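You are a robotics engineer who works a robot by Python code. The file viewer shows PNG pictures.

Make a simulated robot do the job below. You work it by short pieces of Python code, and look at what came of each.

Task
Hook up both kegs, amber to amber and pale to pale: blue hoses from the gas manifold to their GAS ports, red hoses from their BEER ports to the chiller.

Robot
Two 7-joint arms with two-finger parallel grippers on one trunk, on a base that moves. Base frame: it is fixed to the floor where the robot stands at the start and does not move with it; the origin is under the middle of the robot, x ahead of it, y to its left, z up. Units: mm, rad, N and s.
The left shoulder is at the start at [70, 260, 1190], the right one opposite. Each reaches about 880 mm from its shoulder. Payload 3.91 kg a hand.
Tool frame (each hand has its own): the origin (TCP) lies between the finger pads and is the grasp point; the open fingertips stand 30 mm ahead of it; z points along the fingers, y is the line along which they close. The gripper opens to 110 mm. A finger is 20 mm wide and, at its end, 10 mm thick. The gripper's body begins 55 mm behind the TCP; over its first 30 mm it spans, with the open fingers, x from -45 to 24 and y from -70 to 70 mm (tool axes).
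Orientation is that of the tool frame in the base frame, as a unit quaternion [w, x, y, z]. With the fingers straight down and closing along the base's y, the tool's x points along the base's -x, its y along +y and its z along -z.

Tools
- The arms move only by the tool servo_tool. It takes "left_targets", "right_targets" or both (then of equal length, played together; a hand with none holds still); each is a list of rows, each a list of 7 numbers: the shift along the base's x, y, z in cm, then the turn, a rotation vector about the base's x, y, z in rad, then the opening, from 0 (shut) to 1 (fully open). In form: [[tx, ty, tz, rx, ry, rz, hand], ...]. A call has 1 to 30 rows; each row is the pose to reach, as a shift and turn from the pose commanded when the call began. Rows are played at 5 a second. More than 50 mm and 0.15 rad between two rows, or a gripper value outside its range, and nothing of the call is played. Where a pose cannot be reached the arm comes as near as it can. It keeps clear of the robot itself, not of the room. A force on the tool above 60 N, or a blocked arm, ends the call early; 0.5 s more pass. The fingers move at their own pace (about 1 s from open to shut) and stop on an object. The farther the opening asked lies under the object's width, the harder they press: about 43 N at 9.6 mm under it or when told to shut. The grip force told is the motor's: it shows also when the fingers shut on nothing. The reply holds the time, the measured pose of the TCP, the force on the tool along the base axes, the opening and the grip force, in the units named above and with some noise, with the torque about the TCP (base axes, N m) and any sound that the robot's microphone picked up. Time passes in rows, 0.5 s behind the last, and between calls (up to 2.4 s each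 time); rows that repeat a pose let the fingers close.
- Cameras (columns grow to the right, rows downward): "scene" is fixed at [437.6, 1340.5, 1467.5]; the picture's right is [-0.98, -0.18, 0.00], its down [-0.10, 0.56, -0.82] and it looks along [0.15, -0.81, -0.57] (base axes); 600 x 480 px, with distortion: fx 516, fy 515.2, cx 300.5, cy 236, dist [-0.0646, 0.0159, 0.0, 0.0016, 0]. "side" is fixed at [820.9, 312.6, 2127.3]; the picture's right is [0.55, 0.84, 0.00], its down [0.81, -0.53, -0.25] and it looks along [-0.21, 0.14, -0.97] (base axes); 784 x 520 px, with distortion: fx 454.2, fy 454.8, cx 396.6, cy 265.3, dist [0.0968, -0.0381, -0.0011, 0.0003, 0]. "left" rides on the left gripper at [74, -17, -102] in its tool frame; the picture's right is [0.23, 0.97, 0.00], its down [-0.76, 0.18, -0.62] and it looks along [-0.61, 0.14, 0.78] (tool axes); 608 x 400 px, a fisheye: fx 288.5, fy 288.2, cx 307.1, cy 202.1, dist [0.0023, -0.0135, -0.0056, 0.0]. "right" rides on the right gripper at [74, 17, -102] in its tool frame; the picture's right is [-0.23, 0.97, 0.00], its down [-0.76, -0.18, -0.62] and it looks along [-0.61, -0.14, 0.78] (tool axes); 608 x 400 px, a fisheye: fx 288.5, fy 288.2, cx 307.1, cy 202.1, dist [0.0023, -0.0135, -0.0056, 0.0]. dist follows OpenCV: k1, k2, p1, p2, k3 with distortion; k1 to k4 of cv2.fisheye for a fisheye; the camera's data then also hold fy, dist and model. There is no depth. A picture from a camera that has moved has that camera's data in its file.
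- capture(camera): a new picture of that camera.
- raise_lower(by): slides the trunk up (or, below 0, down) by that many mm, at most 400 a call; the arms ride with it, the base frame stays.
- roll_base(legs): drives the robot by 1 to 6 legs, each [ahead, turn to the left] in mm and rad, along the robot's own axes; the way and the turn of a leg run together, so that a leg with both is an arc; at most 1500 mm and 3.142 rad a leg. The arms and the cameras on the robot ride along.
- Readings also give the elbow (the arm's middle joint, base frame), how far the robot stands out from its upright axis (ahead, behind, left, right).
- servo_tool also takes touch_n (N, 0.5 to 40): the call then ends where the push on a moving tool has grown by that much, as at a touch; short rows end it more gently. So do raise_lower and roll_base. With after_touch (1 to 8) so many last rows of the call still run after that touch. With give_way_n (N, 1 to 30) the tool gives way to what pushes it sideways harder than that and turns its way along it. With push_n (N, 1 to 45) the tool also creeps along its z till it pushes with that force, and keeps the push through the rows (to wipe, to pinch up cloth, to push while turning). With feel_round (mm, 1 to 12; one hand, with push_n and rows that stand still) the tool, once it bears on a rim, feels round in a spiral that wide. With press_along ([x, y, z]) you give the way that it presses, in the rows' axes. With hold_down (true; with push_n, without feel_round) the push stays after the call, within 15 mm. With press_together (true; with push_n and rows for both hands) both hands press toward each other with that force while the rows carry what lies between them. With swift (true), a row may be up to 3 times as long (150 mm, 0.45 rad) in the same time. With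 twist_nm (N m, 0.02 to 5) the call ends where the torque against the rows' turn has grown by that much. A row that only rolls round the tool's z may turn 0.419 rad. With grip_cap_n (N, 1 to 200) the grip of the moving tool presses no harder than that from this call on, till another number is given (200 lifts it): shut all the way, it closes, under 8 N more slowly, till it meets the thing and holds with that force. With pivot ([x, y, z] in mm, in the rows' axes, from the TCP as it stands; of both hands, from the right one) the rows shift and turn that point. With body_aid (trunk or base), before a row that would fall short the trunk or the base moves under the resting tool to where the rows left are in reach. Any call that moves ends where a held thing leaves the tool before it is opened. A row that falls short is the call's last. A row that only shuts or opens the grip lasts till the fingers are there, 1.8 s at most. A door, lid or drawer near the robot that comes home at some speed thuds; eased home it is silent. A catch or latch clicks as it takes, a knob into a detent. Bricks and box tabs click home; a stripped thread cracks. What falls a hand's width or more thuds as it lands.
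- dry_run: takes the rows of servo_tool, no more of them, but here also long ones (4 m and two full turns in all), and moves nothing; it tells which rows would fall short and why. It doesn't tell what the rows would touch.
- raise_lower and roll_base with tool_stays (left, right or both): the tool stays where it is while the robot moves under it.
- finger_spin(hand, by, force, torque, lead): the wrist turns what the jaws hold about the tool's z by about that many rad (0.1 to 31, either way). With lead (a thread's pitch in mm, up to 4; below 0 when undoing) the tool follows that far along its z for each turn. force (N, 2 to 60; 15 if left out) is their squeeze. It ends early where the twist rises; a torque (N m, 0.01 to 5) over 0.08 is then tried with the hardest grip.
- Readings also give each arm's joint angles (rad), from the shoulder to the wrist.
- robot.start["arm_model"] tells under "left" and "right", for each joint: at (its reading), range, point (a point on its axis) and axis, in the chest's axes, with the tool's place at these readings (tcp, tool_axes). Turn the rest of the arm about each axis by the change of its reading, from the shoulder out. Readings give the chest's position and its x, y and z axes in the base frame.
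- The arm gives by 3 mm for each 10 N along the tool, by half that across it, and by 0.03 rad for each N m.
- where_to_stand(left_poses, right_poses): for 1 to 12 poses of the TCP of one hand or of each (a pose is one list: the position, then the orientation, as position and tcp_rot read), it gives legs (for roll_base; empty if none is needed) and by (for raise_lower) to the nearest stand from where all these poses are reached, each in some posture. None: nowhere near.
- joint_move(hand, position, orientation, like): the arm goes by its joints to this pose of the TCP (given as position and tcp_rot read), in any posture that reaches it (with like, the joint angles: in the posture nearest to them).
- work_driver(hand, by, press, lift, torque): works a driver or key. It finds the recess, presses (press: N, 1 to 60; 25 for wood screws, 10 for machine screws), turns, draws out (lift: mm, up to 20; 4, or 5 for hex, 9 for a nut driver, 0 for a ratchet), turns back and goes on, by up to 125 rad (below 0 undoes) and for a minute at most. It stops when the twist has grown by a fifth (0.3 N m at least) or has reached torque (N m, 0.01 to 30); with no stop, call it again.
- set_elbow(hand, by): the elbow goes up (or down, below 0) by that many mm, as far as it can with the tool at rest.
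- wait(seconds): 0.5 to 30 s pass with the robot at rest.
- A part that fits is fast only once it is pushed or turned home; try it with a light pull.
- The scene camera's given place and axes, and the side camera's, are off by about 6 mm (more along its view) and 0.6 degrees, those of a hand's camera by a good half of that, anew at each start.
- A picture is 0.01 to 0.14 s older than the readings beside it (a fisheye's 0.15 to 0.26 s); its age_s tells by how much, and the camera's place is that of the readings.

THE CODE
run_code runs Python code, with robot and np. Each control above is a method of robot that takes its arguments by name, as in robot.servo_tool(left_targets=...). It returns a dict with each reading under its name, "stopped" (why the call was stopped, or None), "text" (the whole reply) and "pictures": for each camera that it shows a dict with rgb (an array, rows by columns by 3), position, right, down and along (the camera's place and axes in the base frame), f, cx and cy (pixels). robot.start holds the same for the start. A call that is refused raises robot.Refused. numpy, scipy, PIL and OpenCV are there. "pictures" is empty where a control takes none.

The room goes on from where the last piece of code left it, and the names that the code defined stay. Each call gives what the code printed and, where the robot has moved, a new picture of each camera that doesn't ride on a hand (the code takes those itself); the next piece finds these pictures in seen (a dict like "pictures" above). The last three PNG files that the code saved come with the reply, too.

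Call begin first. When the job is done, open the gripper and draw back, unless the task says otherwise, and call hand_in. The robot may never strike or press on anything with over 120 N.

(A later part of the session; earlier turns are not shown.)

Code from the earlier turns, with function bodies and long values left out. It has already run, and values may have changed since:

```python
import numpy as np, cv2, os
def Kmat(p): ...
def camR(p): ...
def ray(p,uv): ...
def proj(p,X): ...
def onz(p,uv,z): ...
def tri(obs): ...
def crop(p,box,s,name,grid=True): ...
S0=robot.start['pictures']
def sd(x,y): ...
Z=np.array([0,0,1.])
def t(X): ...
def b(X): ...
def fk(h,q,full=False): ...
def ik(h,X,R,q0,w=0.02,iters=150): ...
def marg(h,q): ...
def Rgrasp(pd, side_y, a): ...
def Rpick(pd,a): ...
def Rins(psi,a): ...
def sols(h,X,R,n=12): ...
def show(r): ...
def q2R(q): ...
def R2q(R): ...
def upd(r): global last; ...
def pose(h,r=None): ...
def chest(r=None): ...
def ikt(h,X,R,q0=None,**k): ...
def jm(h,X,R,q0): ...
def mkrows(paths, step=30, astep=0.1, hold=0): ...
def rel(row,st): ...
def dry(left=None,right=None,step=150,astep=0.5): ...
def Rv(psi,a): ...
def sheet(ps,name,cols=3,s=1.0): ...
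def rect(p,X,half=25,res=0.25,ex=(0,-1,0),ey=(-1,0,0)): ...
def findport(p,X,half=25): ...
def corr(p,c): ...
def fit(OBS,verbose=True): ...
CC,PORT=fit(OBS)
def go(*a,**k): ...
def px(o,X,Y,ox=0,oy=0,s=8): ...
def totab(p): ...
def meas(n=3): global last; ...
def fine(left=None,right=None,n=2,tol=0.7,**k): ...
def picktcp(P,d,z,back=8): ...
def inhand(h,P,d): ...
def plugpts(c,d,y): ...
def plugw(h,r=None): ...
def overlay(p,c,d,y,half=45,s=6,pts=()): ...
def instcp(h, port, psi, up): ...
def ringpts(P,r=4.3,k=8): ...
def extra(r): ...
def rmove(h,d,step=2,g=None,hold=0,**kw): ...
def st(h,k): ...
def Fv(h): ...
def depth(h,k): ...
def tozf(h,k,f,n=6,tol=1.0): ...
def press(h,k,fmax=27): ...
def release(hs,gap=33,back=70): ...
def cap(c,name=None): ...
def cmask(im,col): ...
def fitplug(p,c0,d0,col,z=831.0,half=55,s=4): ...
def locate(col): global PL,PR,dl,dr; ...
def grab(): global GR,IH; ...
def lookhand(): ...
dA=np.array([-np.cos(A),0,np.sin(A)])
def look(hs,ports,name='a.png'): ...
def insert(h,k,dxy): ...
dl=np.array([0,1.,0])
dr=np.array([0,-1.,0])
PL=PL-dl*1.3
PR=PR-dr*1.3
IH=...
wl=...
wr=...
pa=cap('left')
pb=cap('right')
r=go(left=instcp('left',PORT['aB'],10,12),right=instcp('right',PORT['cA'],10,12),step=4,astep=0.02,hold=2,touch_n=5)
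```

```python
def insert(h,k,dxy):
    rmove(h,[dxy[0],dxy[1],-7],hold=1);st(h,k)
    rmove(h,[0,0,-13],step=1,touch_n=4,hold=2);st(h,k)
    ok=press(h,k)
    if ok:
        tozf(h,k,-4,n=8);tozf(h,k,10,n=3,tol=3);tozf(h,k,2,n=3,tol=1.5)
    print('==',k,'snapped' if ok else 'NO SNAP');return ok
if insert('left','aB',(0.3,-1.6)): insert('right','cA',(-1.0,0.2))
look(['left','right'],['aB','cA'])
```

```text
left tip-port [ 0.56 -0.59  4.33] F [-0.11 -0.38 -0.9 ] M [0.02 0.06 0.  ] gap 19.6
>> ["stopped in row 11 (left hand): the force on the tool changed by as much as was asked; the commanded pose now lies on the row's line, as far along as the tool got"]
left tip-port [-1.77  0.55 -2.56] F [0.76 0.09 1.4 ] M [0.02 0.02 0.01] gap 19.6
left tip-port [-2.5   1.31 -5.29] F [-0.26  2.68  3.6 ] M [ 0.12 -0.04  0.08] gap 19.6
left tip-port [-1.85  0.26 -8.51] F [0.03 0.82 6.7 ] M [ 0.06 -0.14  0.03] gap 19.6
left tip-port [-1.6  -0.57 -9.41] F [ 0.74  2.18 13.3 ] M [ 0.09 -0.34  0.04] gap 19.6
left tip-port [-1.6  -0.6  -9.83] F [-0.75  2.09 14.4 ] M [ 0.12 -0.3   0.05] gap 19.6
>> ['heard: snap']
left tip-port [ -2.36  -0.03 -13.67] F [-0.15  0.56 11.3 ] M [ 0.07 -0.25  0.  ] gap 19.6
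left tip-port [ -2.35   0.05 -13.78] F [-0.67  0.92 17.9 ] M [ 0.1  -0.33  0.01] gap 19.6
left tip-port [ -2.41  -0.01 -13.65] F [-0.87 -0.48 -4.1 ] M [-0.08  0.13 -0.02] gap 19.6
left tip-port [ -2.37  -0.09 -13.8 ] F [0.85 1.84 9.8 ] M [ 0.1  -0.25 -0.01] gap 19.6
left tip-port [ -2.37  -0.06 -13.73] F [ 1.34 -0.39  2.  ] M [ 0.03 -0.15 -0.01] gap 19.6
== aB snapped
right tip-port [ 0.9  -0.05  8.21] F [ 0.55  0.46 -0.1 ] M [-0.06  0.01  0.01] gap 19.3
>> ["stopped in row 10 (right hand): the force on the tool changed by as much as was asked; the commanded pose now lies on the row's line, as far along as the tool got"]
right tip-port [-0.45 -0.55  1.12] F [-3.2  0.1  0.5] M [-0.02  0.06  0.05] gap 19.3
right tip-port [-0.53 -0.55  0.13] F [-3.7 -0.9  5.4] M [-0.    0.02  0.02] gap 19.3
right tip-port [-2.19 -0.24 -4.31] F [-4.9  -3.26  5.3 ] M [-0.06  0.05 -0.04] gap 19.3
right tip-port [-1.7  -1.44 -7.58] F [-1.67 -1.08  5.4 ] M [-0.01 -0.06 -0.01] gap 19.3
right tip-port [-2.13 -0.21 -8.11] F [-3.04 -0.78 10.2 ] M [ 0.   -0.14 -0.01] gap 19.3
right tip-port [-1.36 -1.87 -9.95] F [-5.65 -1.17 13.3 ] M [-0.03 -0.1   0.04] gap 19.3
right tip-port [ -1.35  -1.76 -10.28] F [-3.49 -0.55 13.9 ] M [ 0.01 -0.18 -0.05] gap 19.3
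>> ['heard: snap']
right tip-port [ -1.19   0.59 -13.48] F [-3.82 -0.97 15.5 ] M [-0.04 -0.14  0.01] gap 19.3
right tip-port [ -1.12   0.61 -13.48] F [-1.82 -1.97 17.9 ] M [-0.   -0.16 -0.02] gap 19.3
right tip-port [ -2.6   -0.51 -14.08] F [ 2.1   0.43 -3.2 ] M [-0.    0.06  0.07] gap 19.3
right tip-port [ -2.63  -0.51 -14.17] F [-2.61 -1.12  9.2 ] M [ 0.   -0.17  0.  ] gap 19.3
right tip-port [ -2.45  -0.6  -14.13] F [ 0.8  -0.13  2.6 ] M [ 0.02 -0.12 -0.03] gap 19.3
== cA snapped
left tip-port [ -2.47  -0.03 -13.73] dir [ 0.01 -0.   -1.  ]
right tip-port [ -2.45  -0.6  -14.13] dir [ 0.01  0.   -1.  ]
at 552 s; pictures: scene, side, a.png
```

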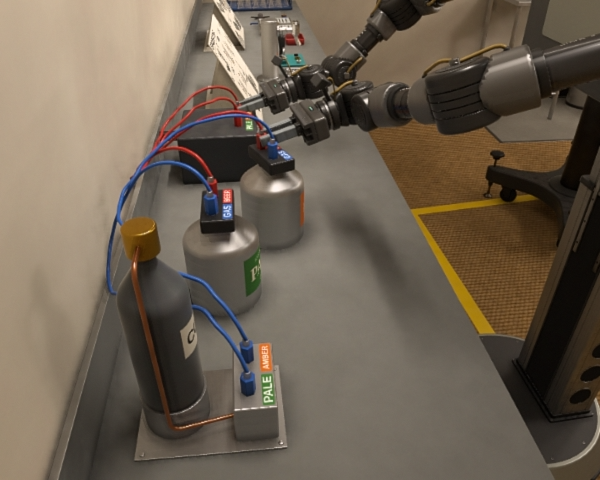

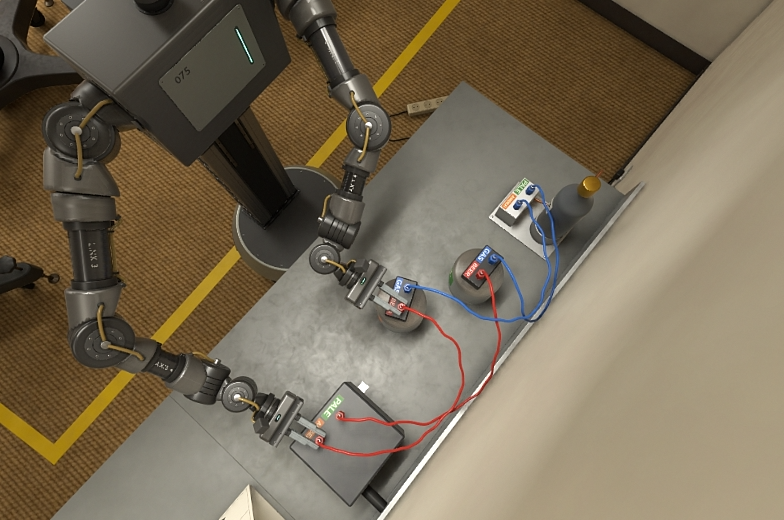

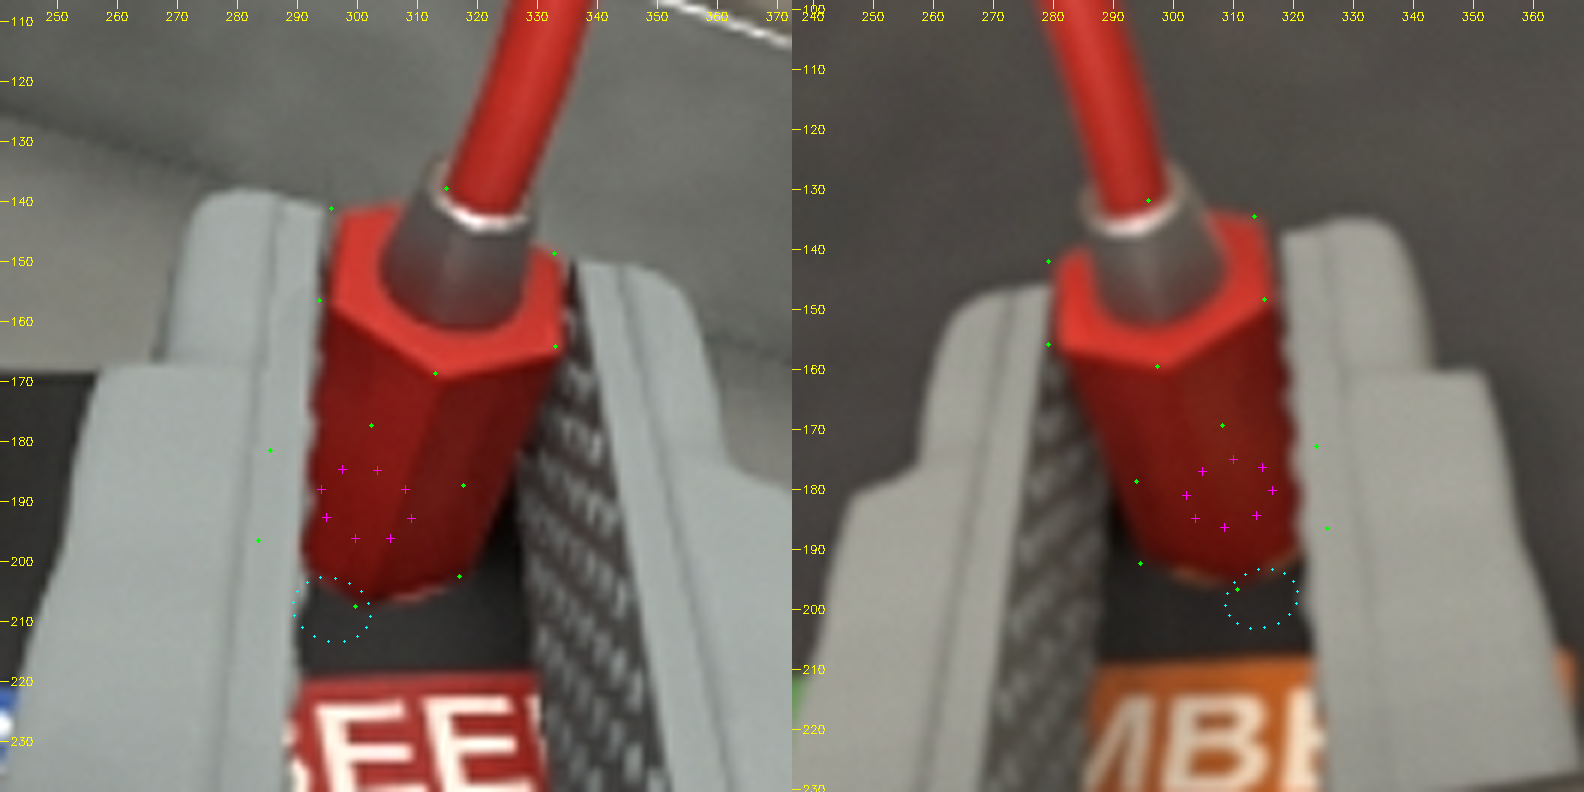

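```python
ims=[]
for h,k in (('left','aB'),('right','cA')):
    ims.append(crop(cap(h),(270,170,350,240),5,None))
    tozf(h,k,23,n=6,tol=2.5);ims.append(crop(cap(h),(270,170,350,240),5,None))
    tozf(h,k,2,n=5,tol=1.5)
sheet(ims,'b.png',cols=4)
r=release(['left','right'],gap=28,back=75)
pa=cap('left');pb=cap('right');sheet([pa,pb],'a.png',cols=2,s=1.5)
```

```text
left tip-port [ -2.4   -0.02 -13.78] F [-1.25 -0.37 22.9 ] M [ 0.14 -0.28  0.01] gap 19.6
left tip-port [ -2.42   0.06 -13.79] F [ 0.53 -1.4   3.1 ] M [ 0.03 -0.1   0.01] gap 19.6
right tip-port [ -1.62  -0.69 -13.31] F [-1.13 -0.3  20.8 ] M [ 0.07 -0.29  0.05] gap 19.3
right tip-port [ -1.74  -0.7  -13.2 ] F [ 1.52 -0.13  1.9 ] M [ 0.03 -0.22 -0.04] gap 19.3
left tcp(t) [ 672.85  183.89 1069.4 ] F(t) [ 0.41 -0.02 -0.9 ] M [-0.05 -0.01 -0.01] gap 28.5 grip 0.1 q [ 1.21 -0.22 -1.91  1.33  0.14 -1.7  -1.34]
right tcp(t) [ 724.58 -172.36 1001.8 ] F(t) [ 0.07 -0.12  0.9 ] M [0.   0.02 0.01] gap 28.7 grip 0.1 q [ 1.02  1.11 -1.88  1.49  0.59 -0.25 -1.69]
t 578.1 stopped: None
at 578 s; pictures: scene, side, b.png, a.png
```

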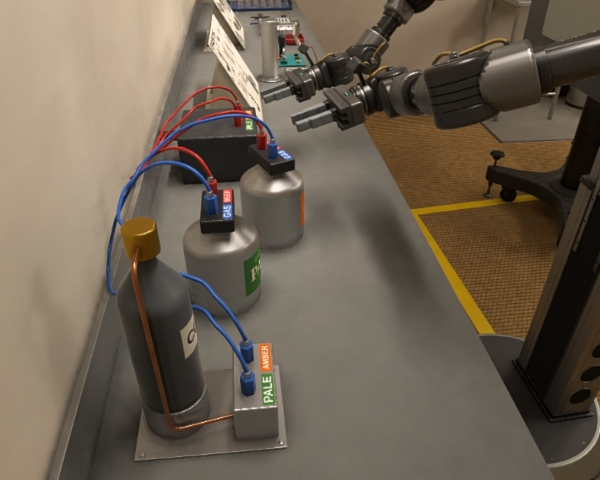

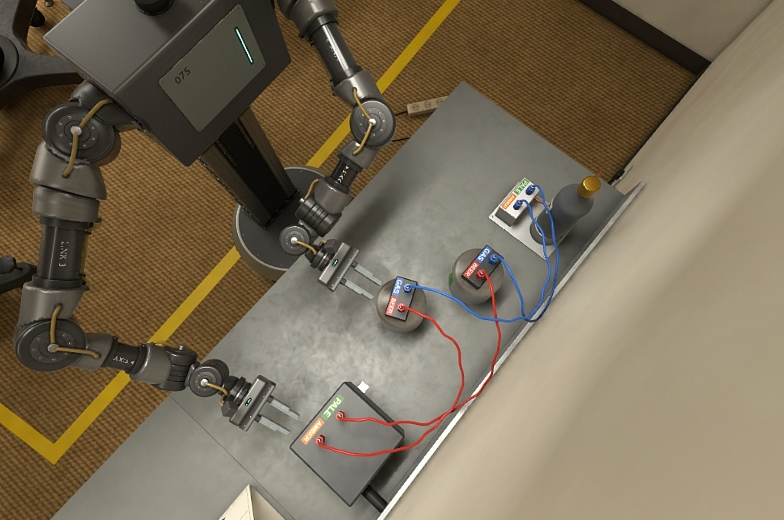

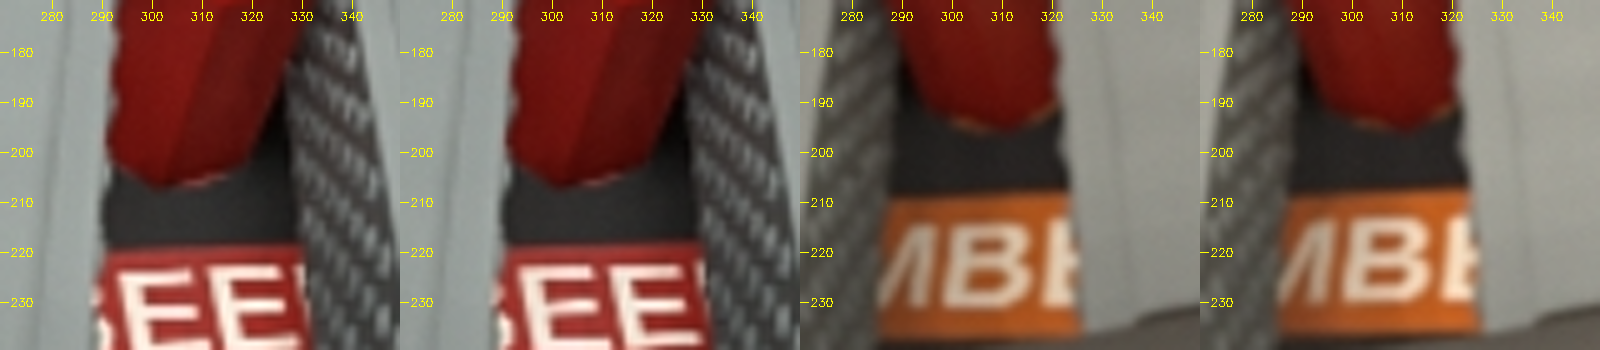

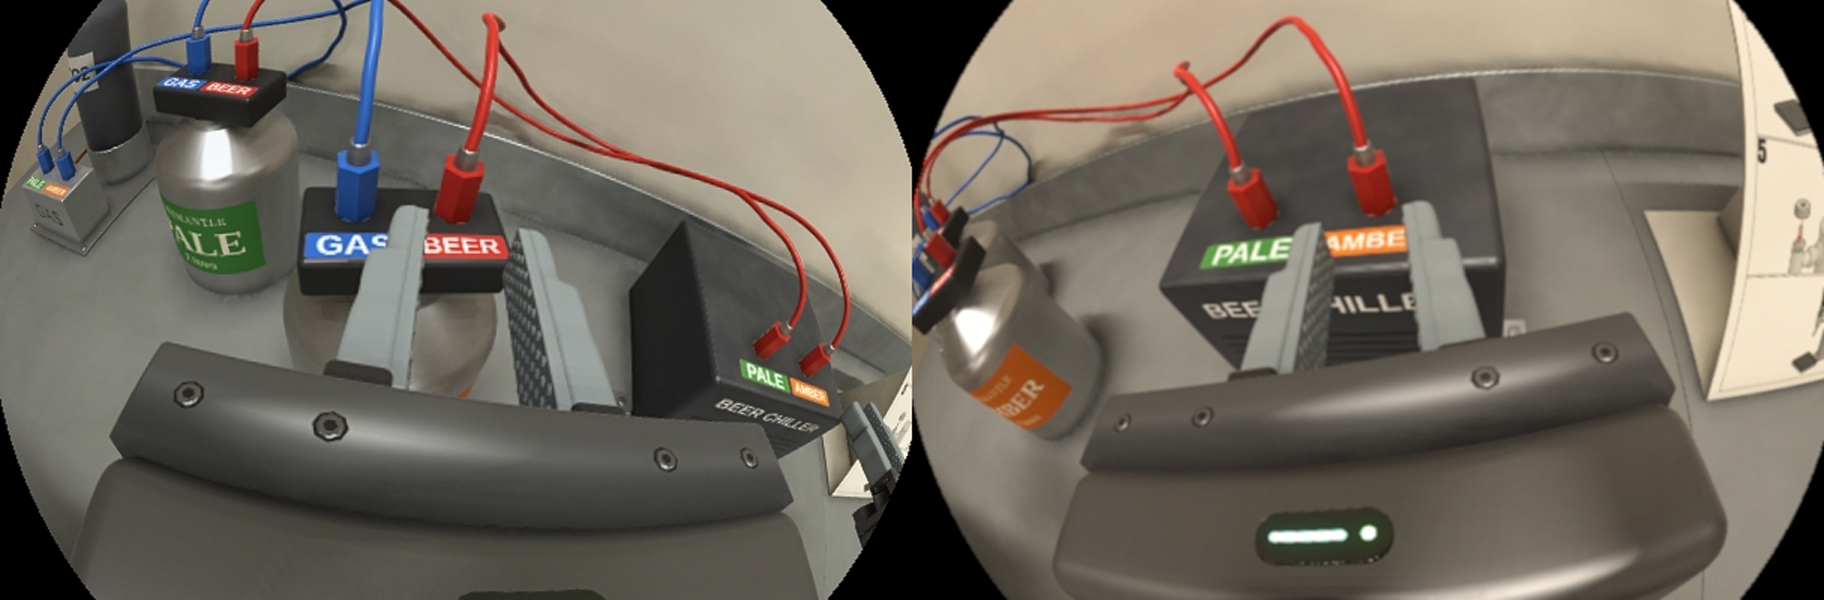

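```python
r=go(left=([620,280,1130],Rv(-10,15),None),right=([660,-170,1070],Rv(15,15),None),step=15,hold=1,quiet=True)
r=go(left=([620,590,1090],Rv(-10,10),1),right=([600,-20,1130],Rv(15,10),1),step=20,hold=2)
upd(robot.wait(seconds=8))
pa=cap('left');pb=cap('right')
ims=[]
for k,p in (('mP',pa),('mA',pa),('pG',pa),('pB',pa),('aG',pb),('aB',pb),('cP',pb),('cA',pb)):
    ims.append(overlay(p,PORT[k]+[0,0,15],-Z,np.array([0,1.,0]),half=22,s=9))
sheet(ims,'b.png',cols=4)
r=go(left=([540,680,1200],Rv(-35,15),1),right=([540,-130,1200],Rv(35,15),1),step=20,hold=2)
sheet([pa,pb],'a.png',cols=2,s=1.5)
p=cap('side');sheet([crop(S0['side'],(270,160,630,520),2.5,None,grid=False),crop(p,(270,160,630,520),2.5,None,grid=False)],'c.png',cols=2)
```

```text
>> ['left hand out of reach, approached as far as the arm can: row 14 (row 14: joint 3, 5 at its end (1 is at the shoulder); short by 8.0 mm and 0.0 rad)', ]
!! off left [  1.   -45.66   1.  ] 0.01
!! off right [  7.6  -17.29  -5.2 ] 0.016
left tcp(t) [ 621.    544.34 1091.  ] F(t) [-0.45  0.24  0.5 ] M [0.   0.03 0.04] gap 109.9 grip 0.1 q [ 1.67  0.32 -2.57  2.15 -1.46 -1.85  0.75]
right tcp(t) [ 607.6   -37.29 1124.8 ] F(t) [-0.01  0.32 -1.7 ] M [ 0.05 -0.02 -0.05] gap 110.0 grip 0.0 q [ 1.02  1.26 -1.86  2.27  0.81 -0.62 -2.21]
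t 583.8 stopped: None
>> ['left hand out of reach, approached as far as the arm can: row 1 (row 1: joint 3, 5 at its end (1 is at the shoulder); short by 17.0 mm and 0.035 rad)', ]
!! off left [  78.19 -134.22 -105.3 ] 0.441
!! off right [ 60.97  83.5  -68.3 ] 0.321
left tcp(t) [ 618.19  545.78 1094.7 ] F(t) [-0.39 -0.62 -0.2 ] M [-0.01 -0.01 -0.02] gap 109.9 grip 0.1 q [ 1.67  0.34 -2.56  2.17 -1.46 -1.85  0.73]
right tcp(t) [ 600.97  -46.5  1131.7 ] F(t) [ 0.81 -0.44  0.3 ] M [ 0.01 -0.02  0.01] gap 110.0 grip 0.0 q [ 1.05  1.32 -1.86  2.29  0.73 -0.56 -2.16]
t 592.6 stopped: None
at 593 s; pictures: scene, side, b.png, a.png, c.png
```

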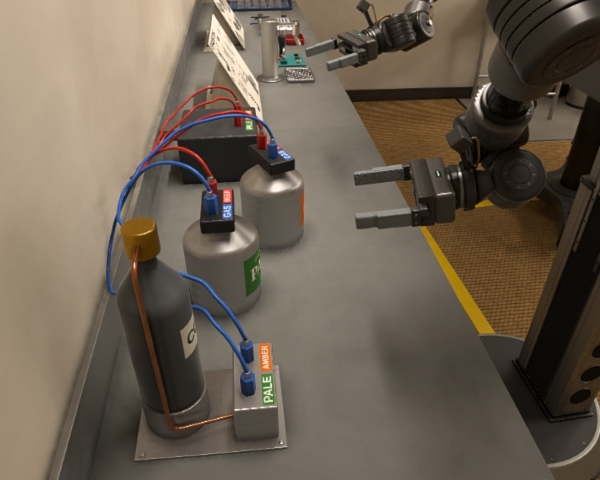

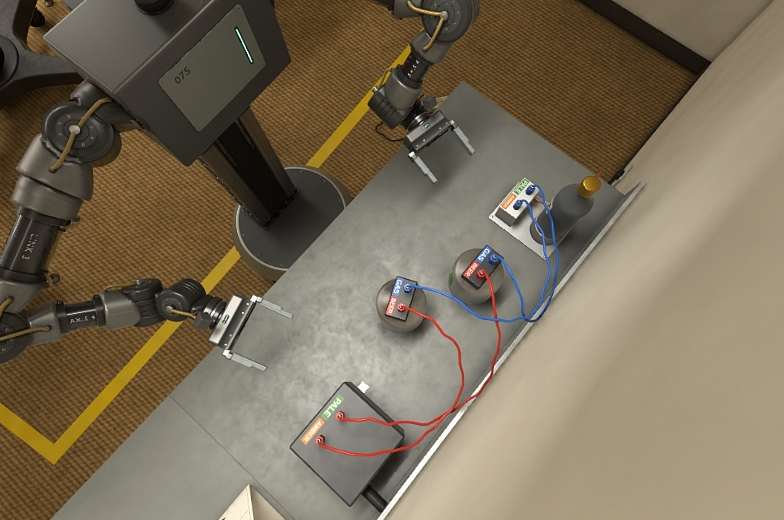

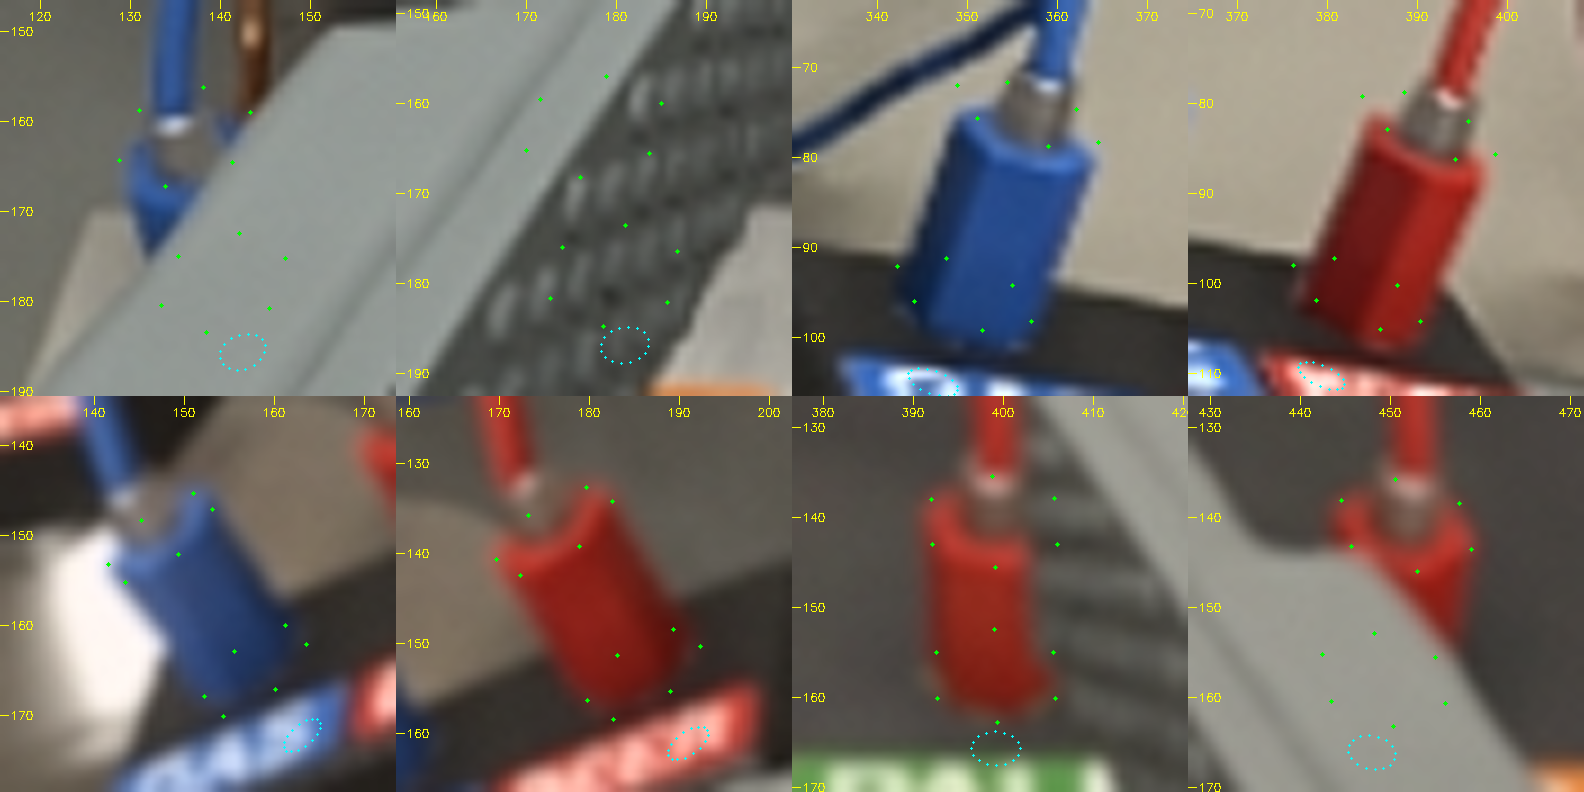

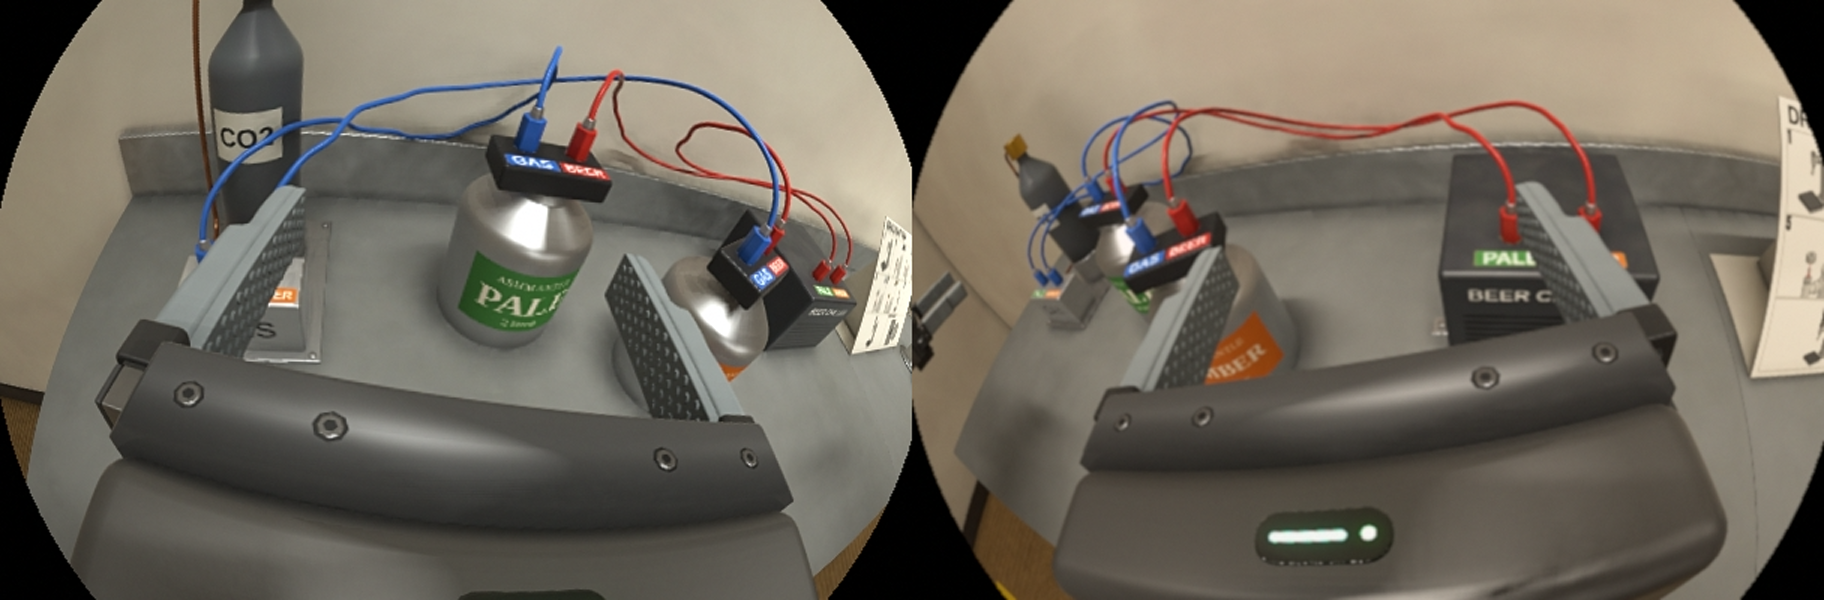

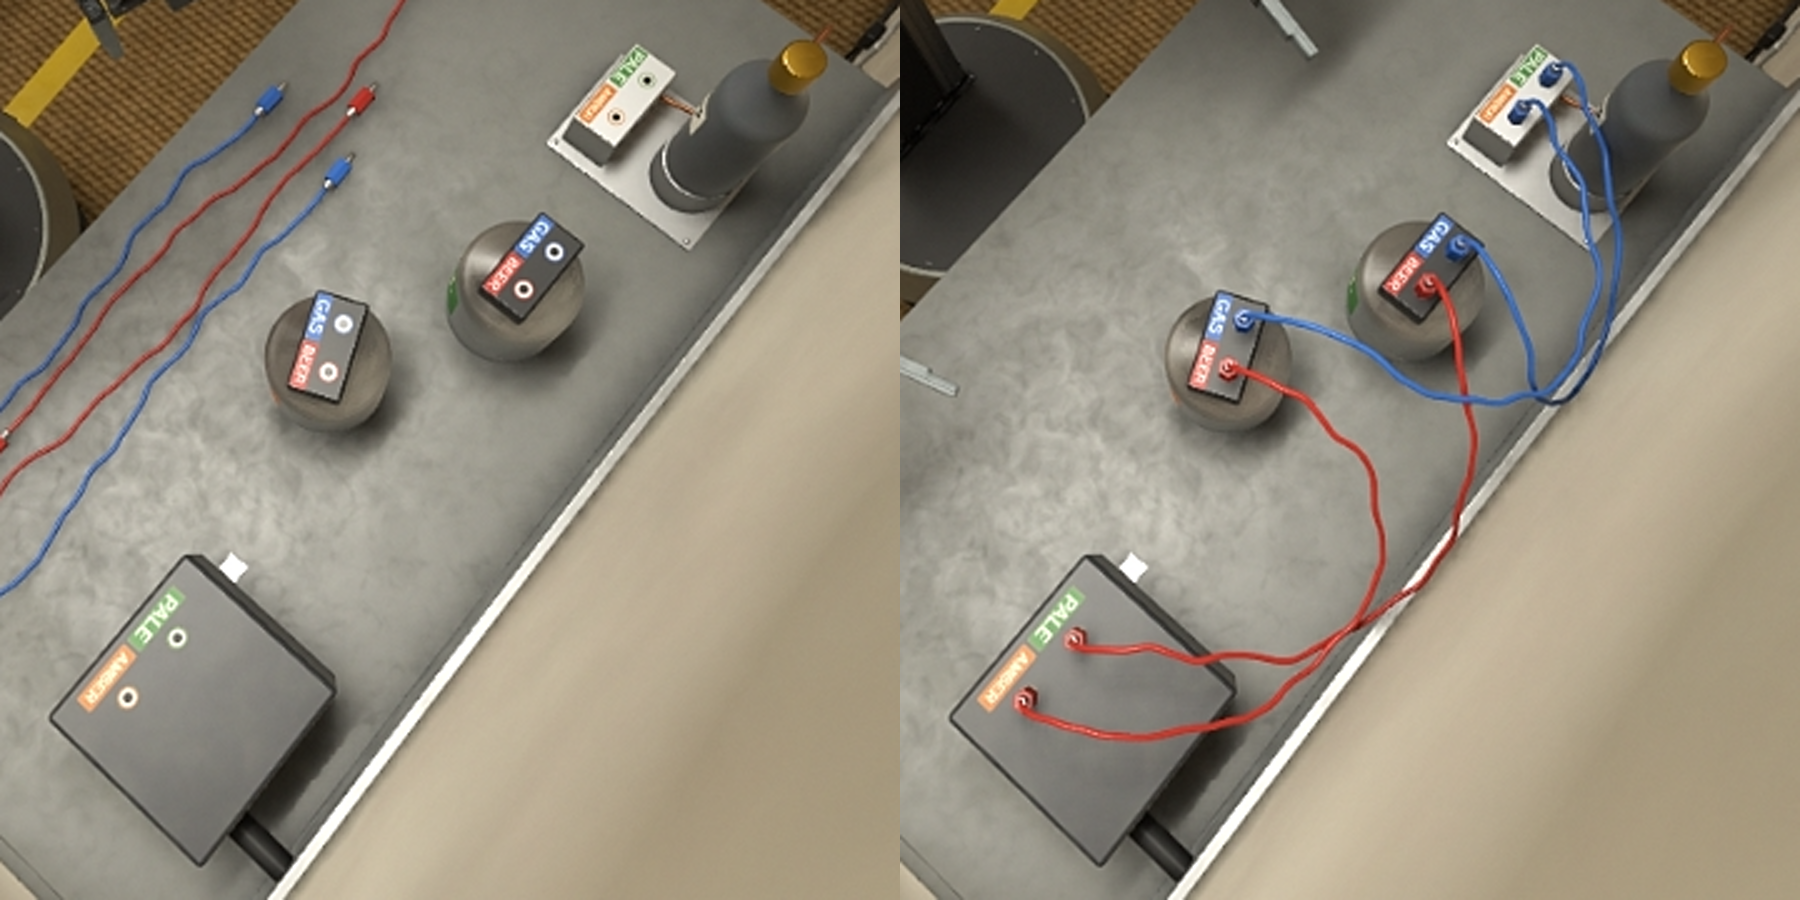

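Request:
hand_in()

```text
Handed in.
```

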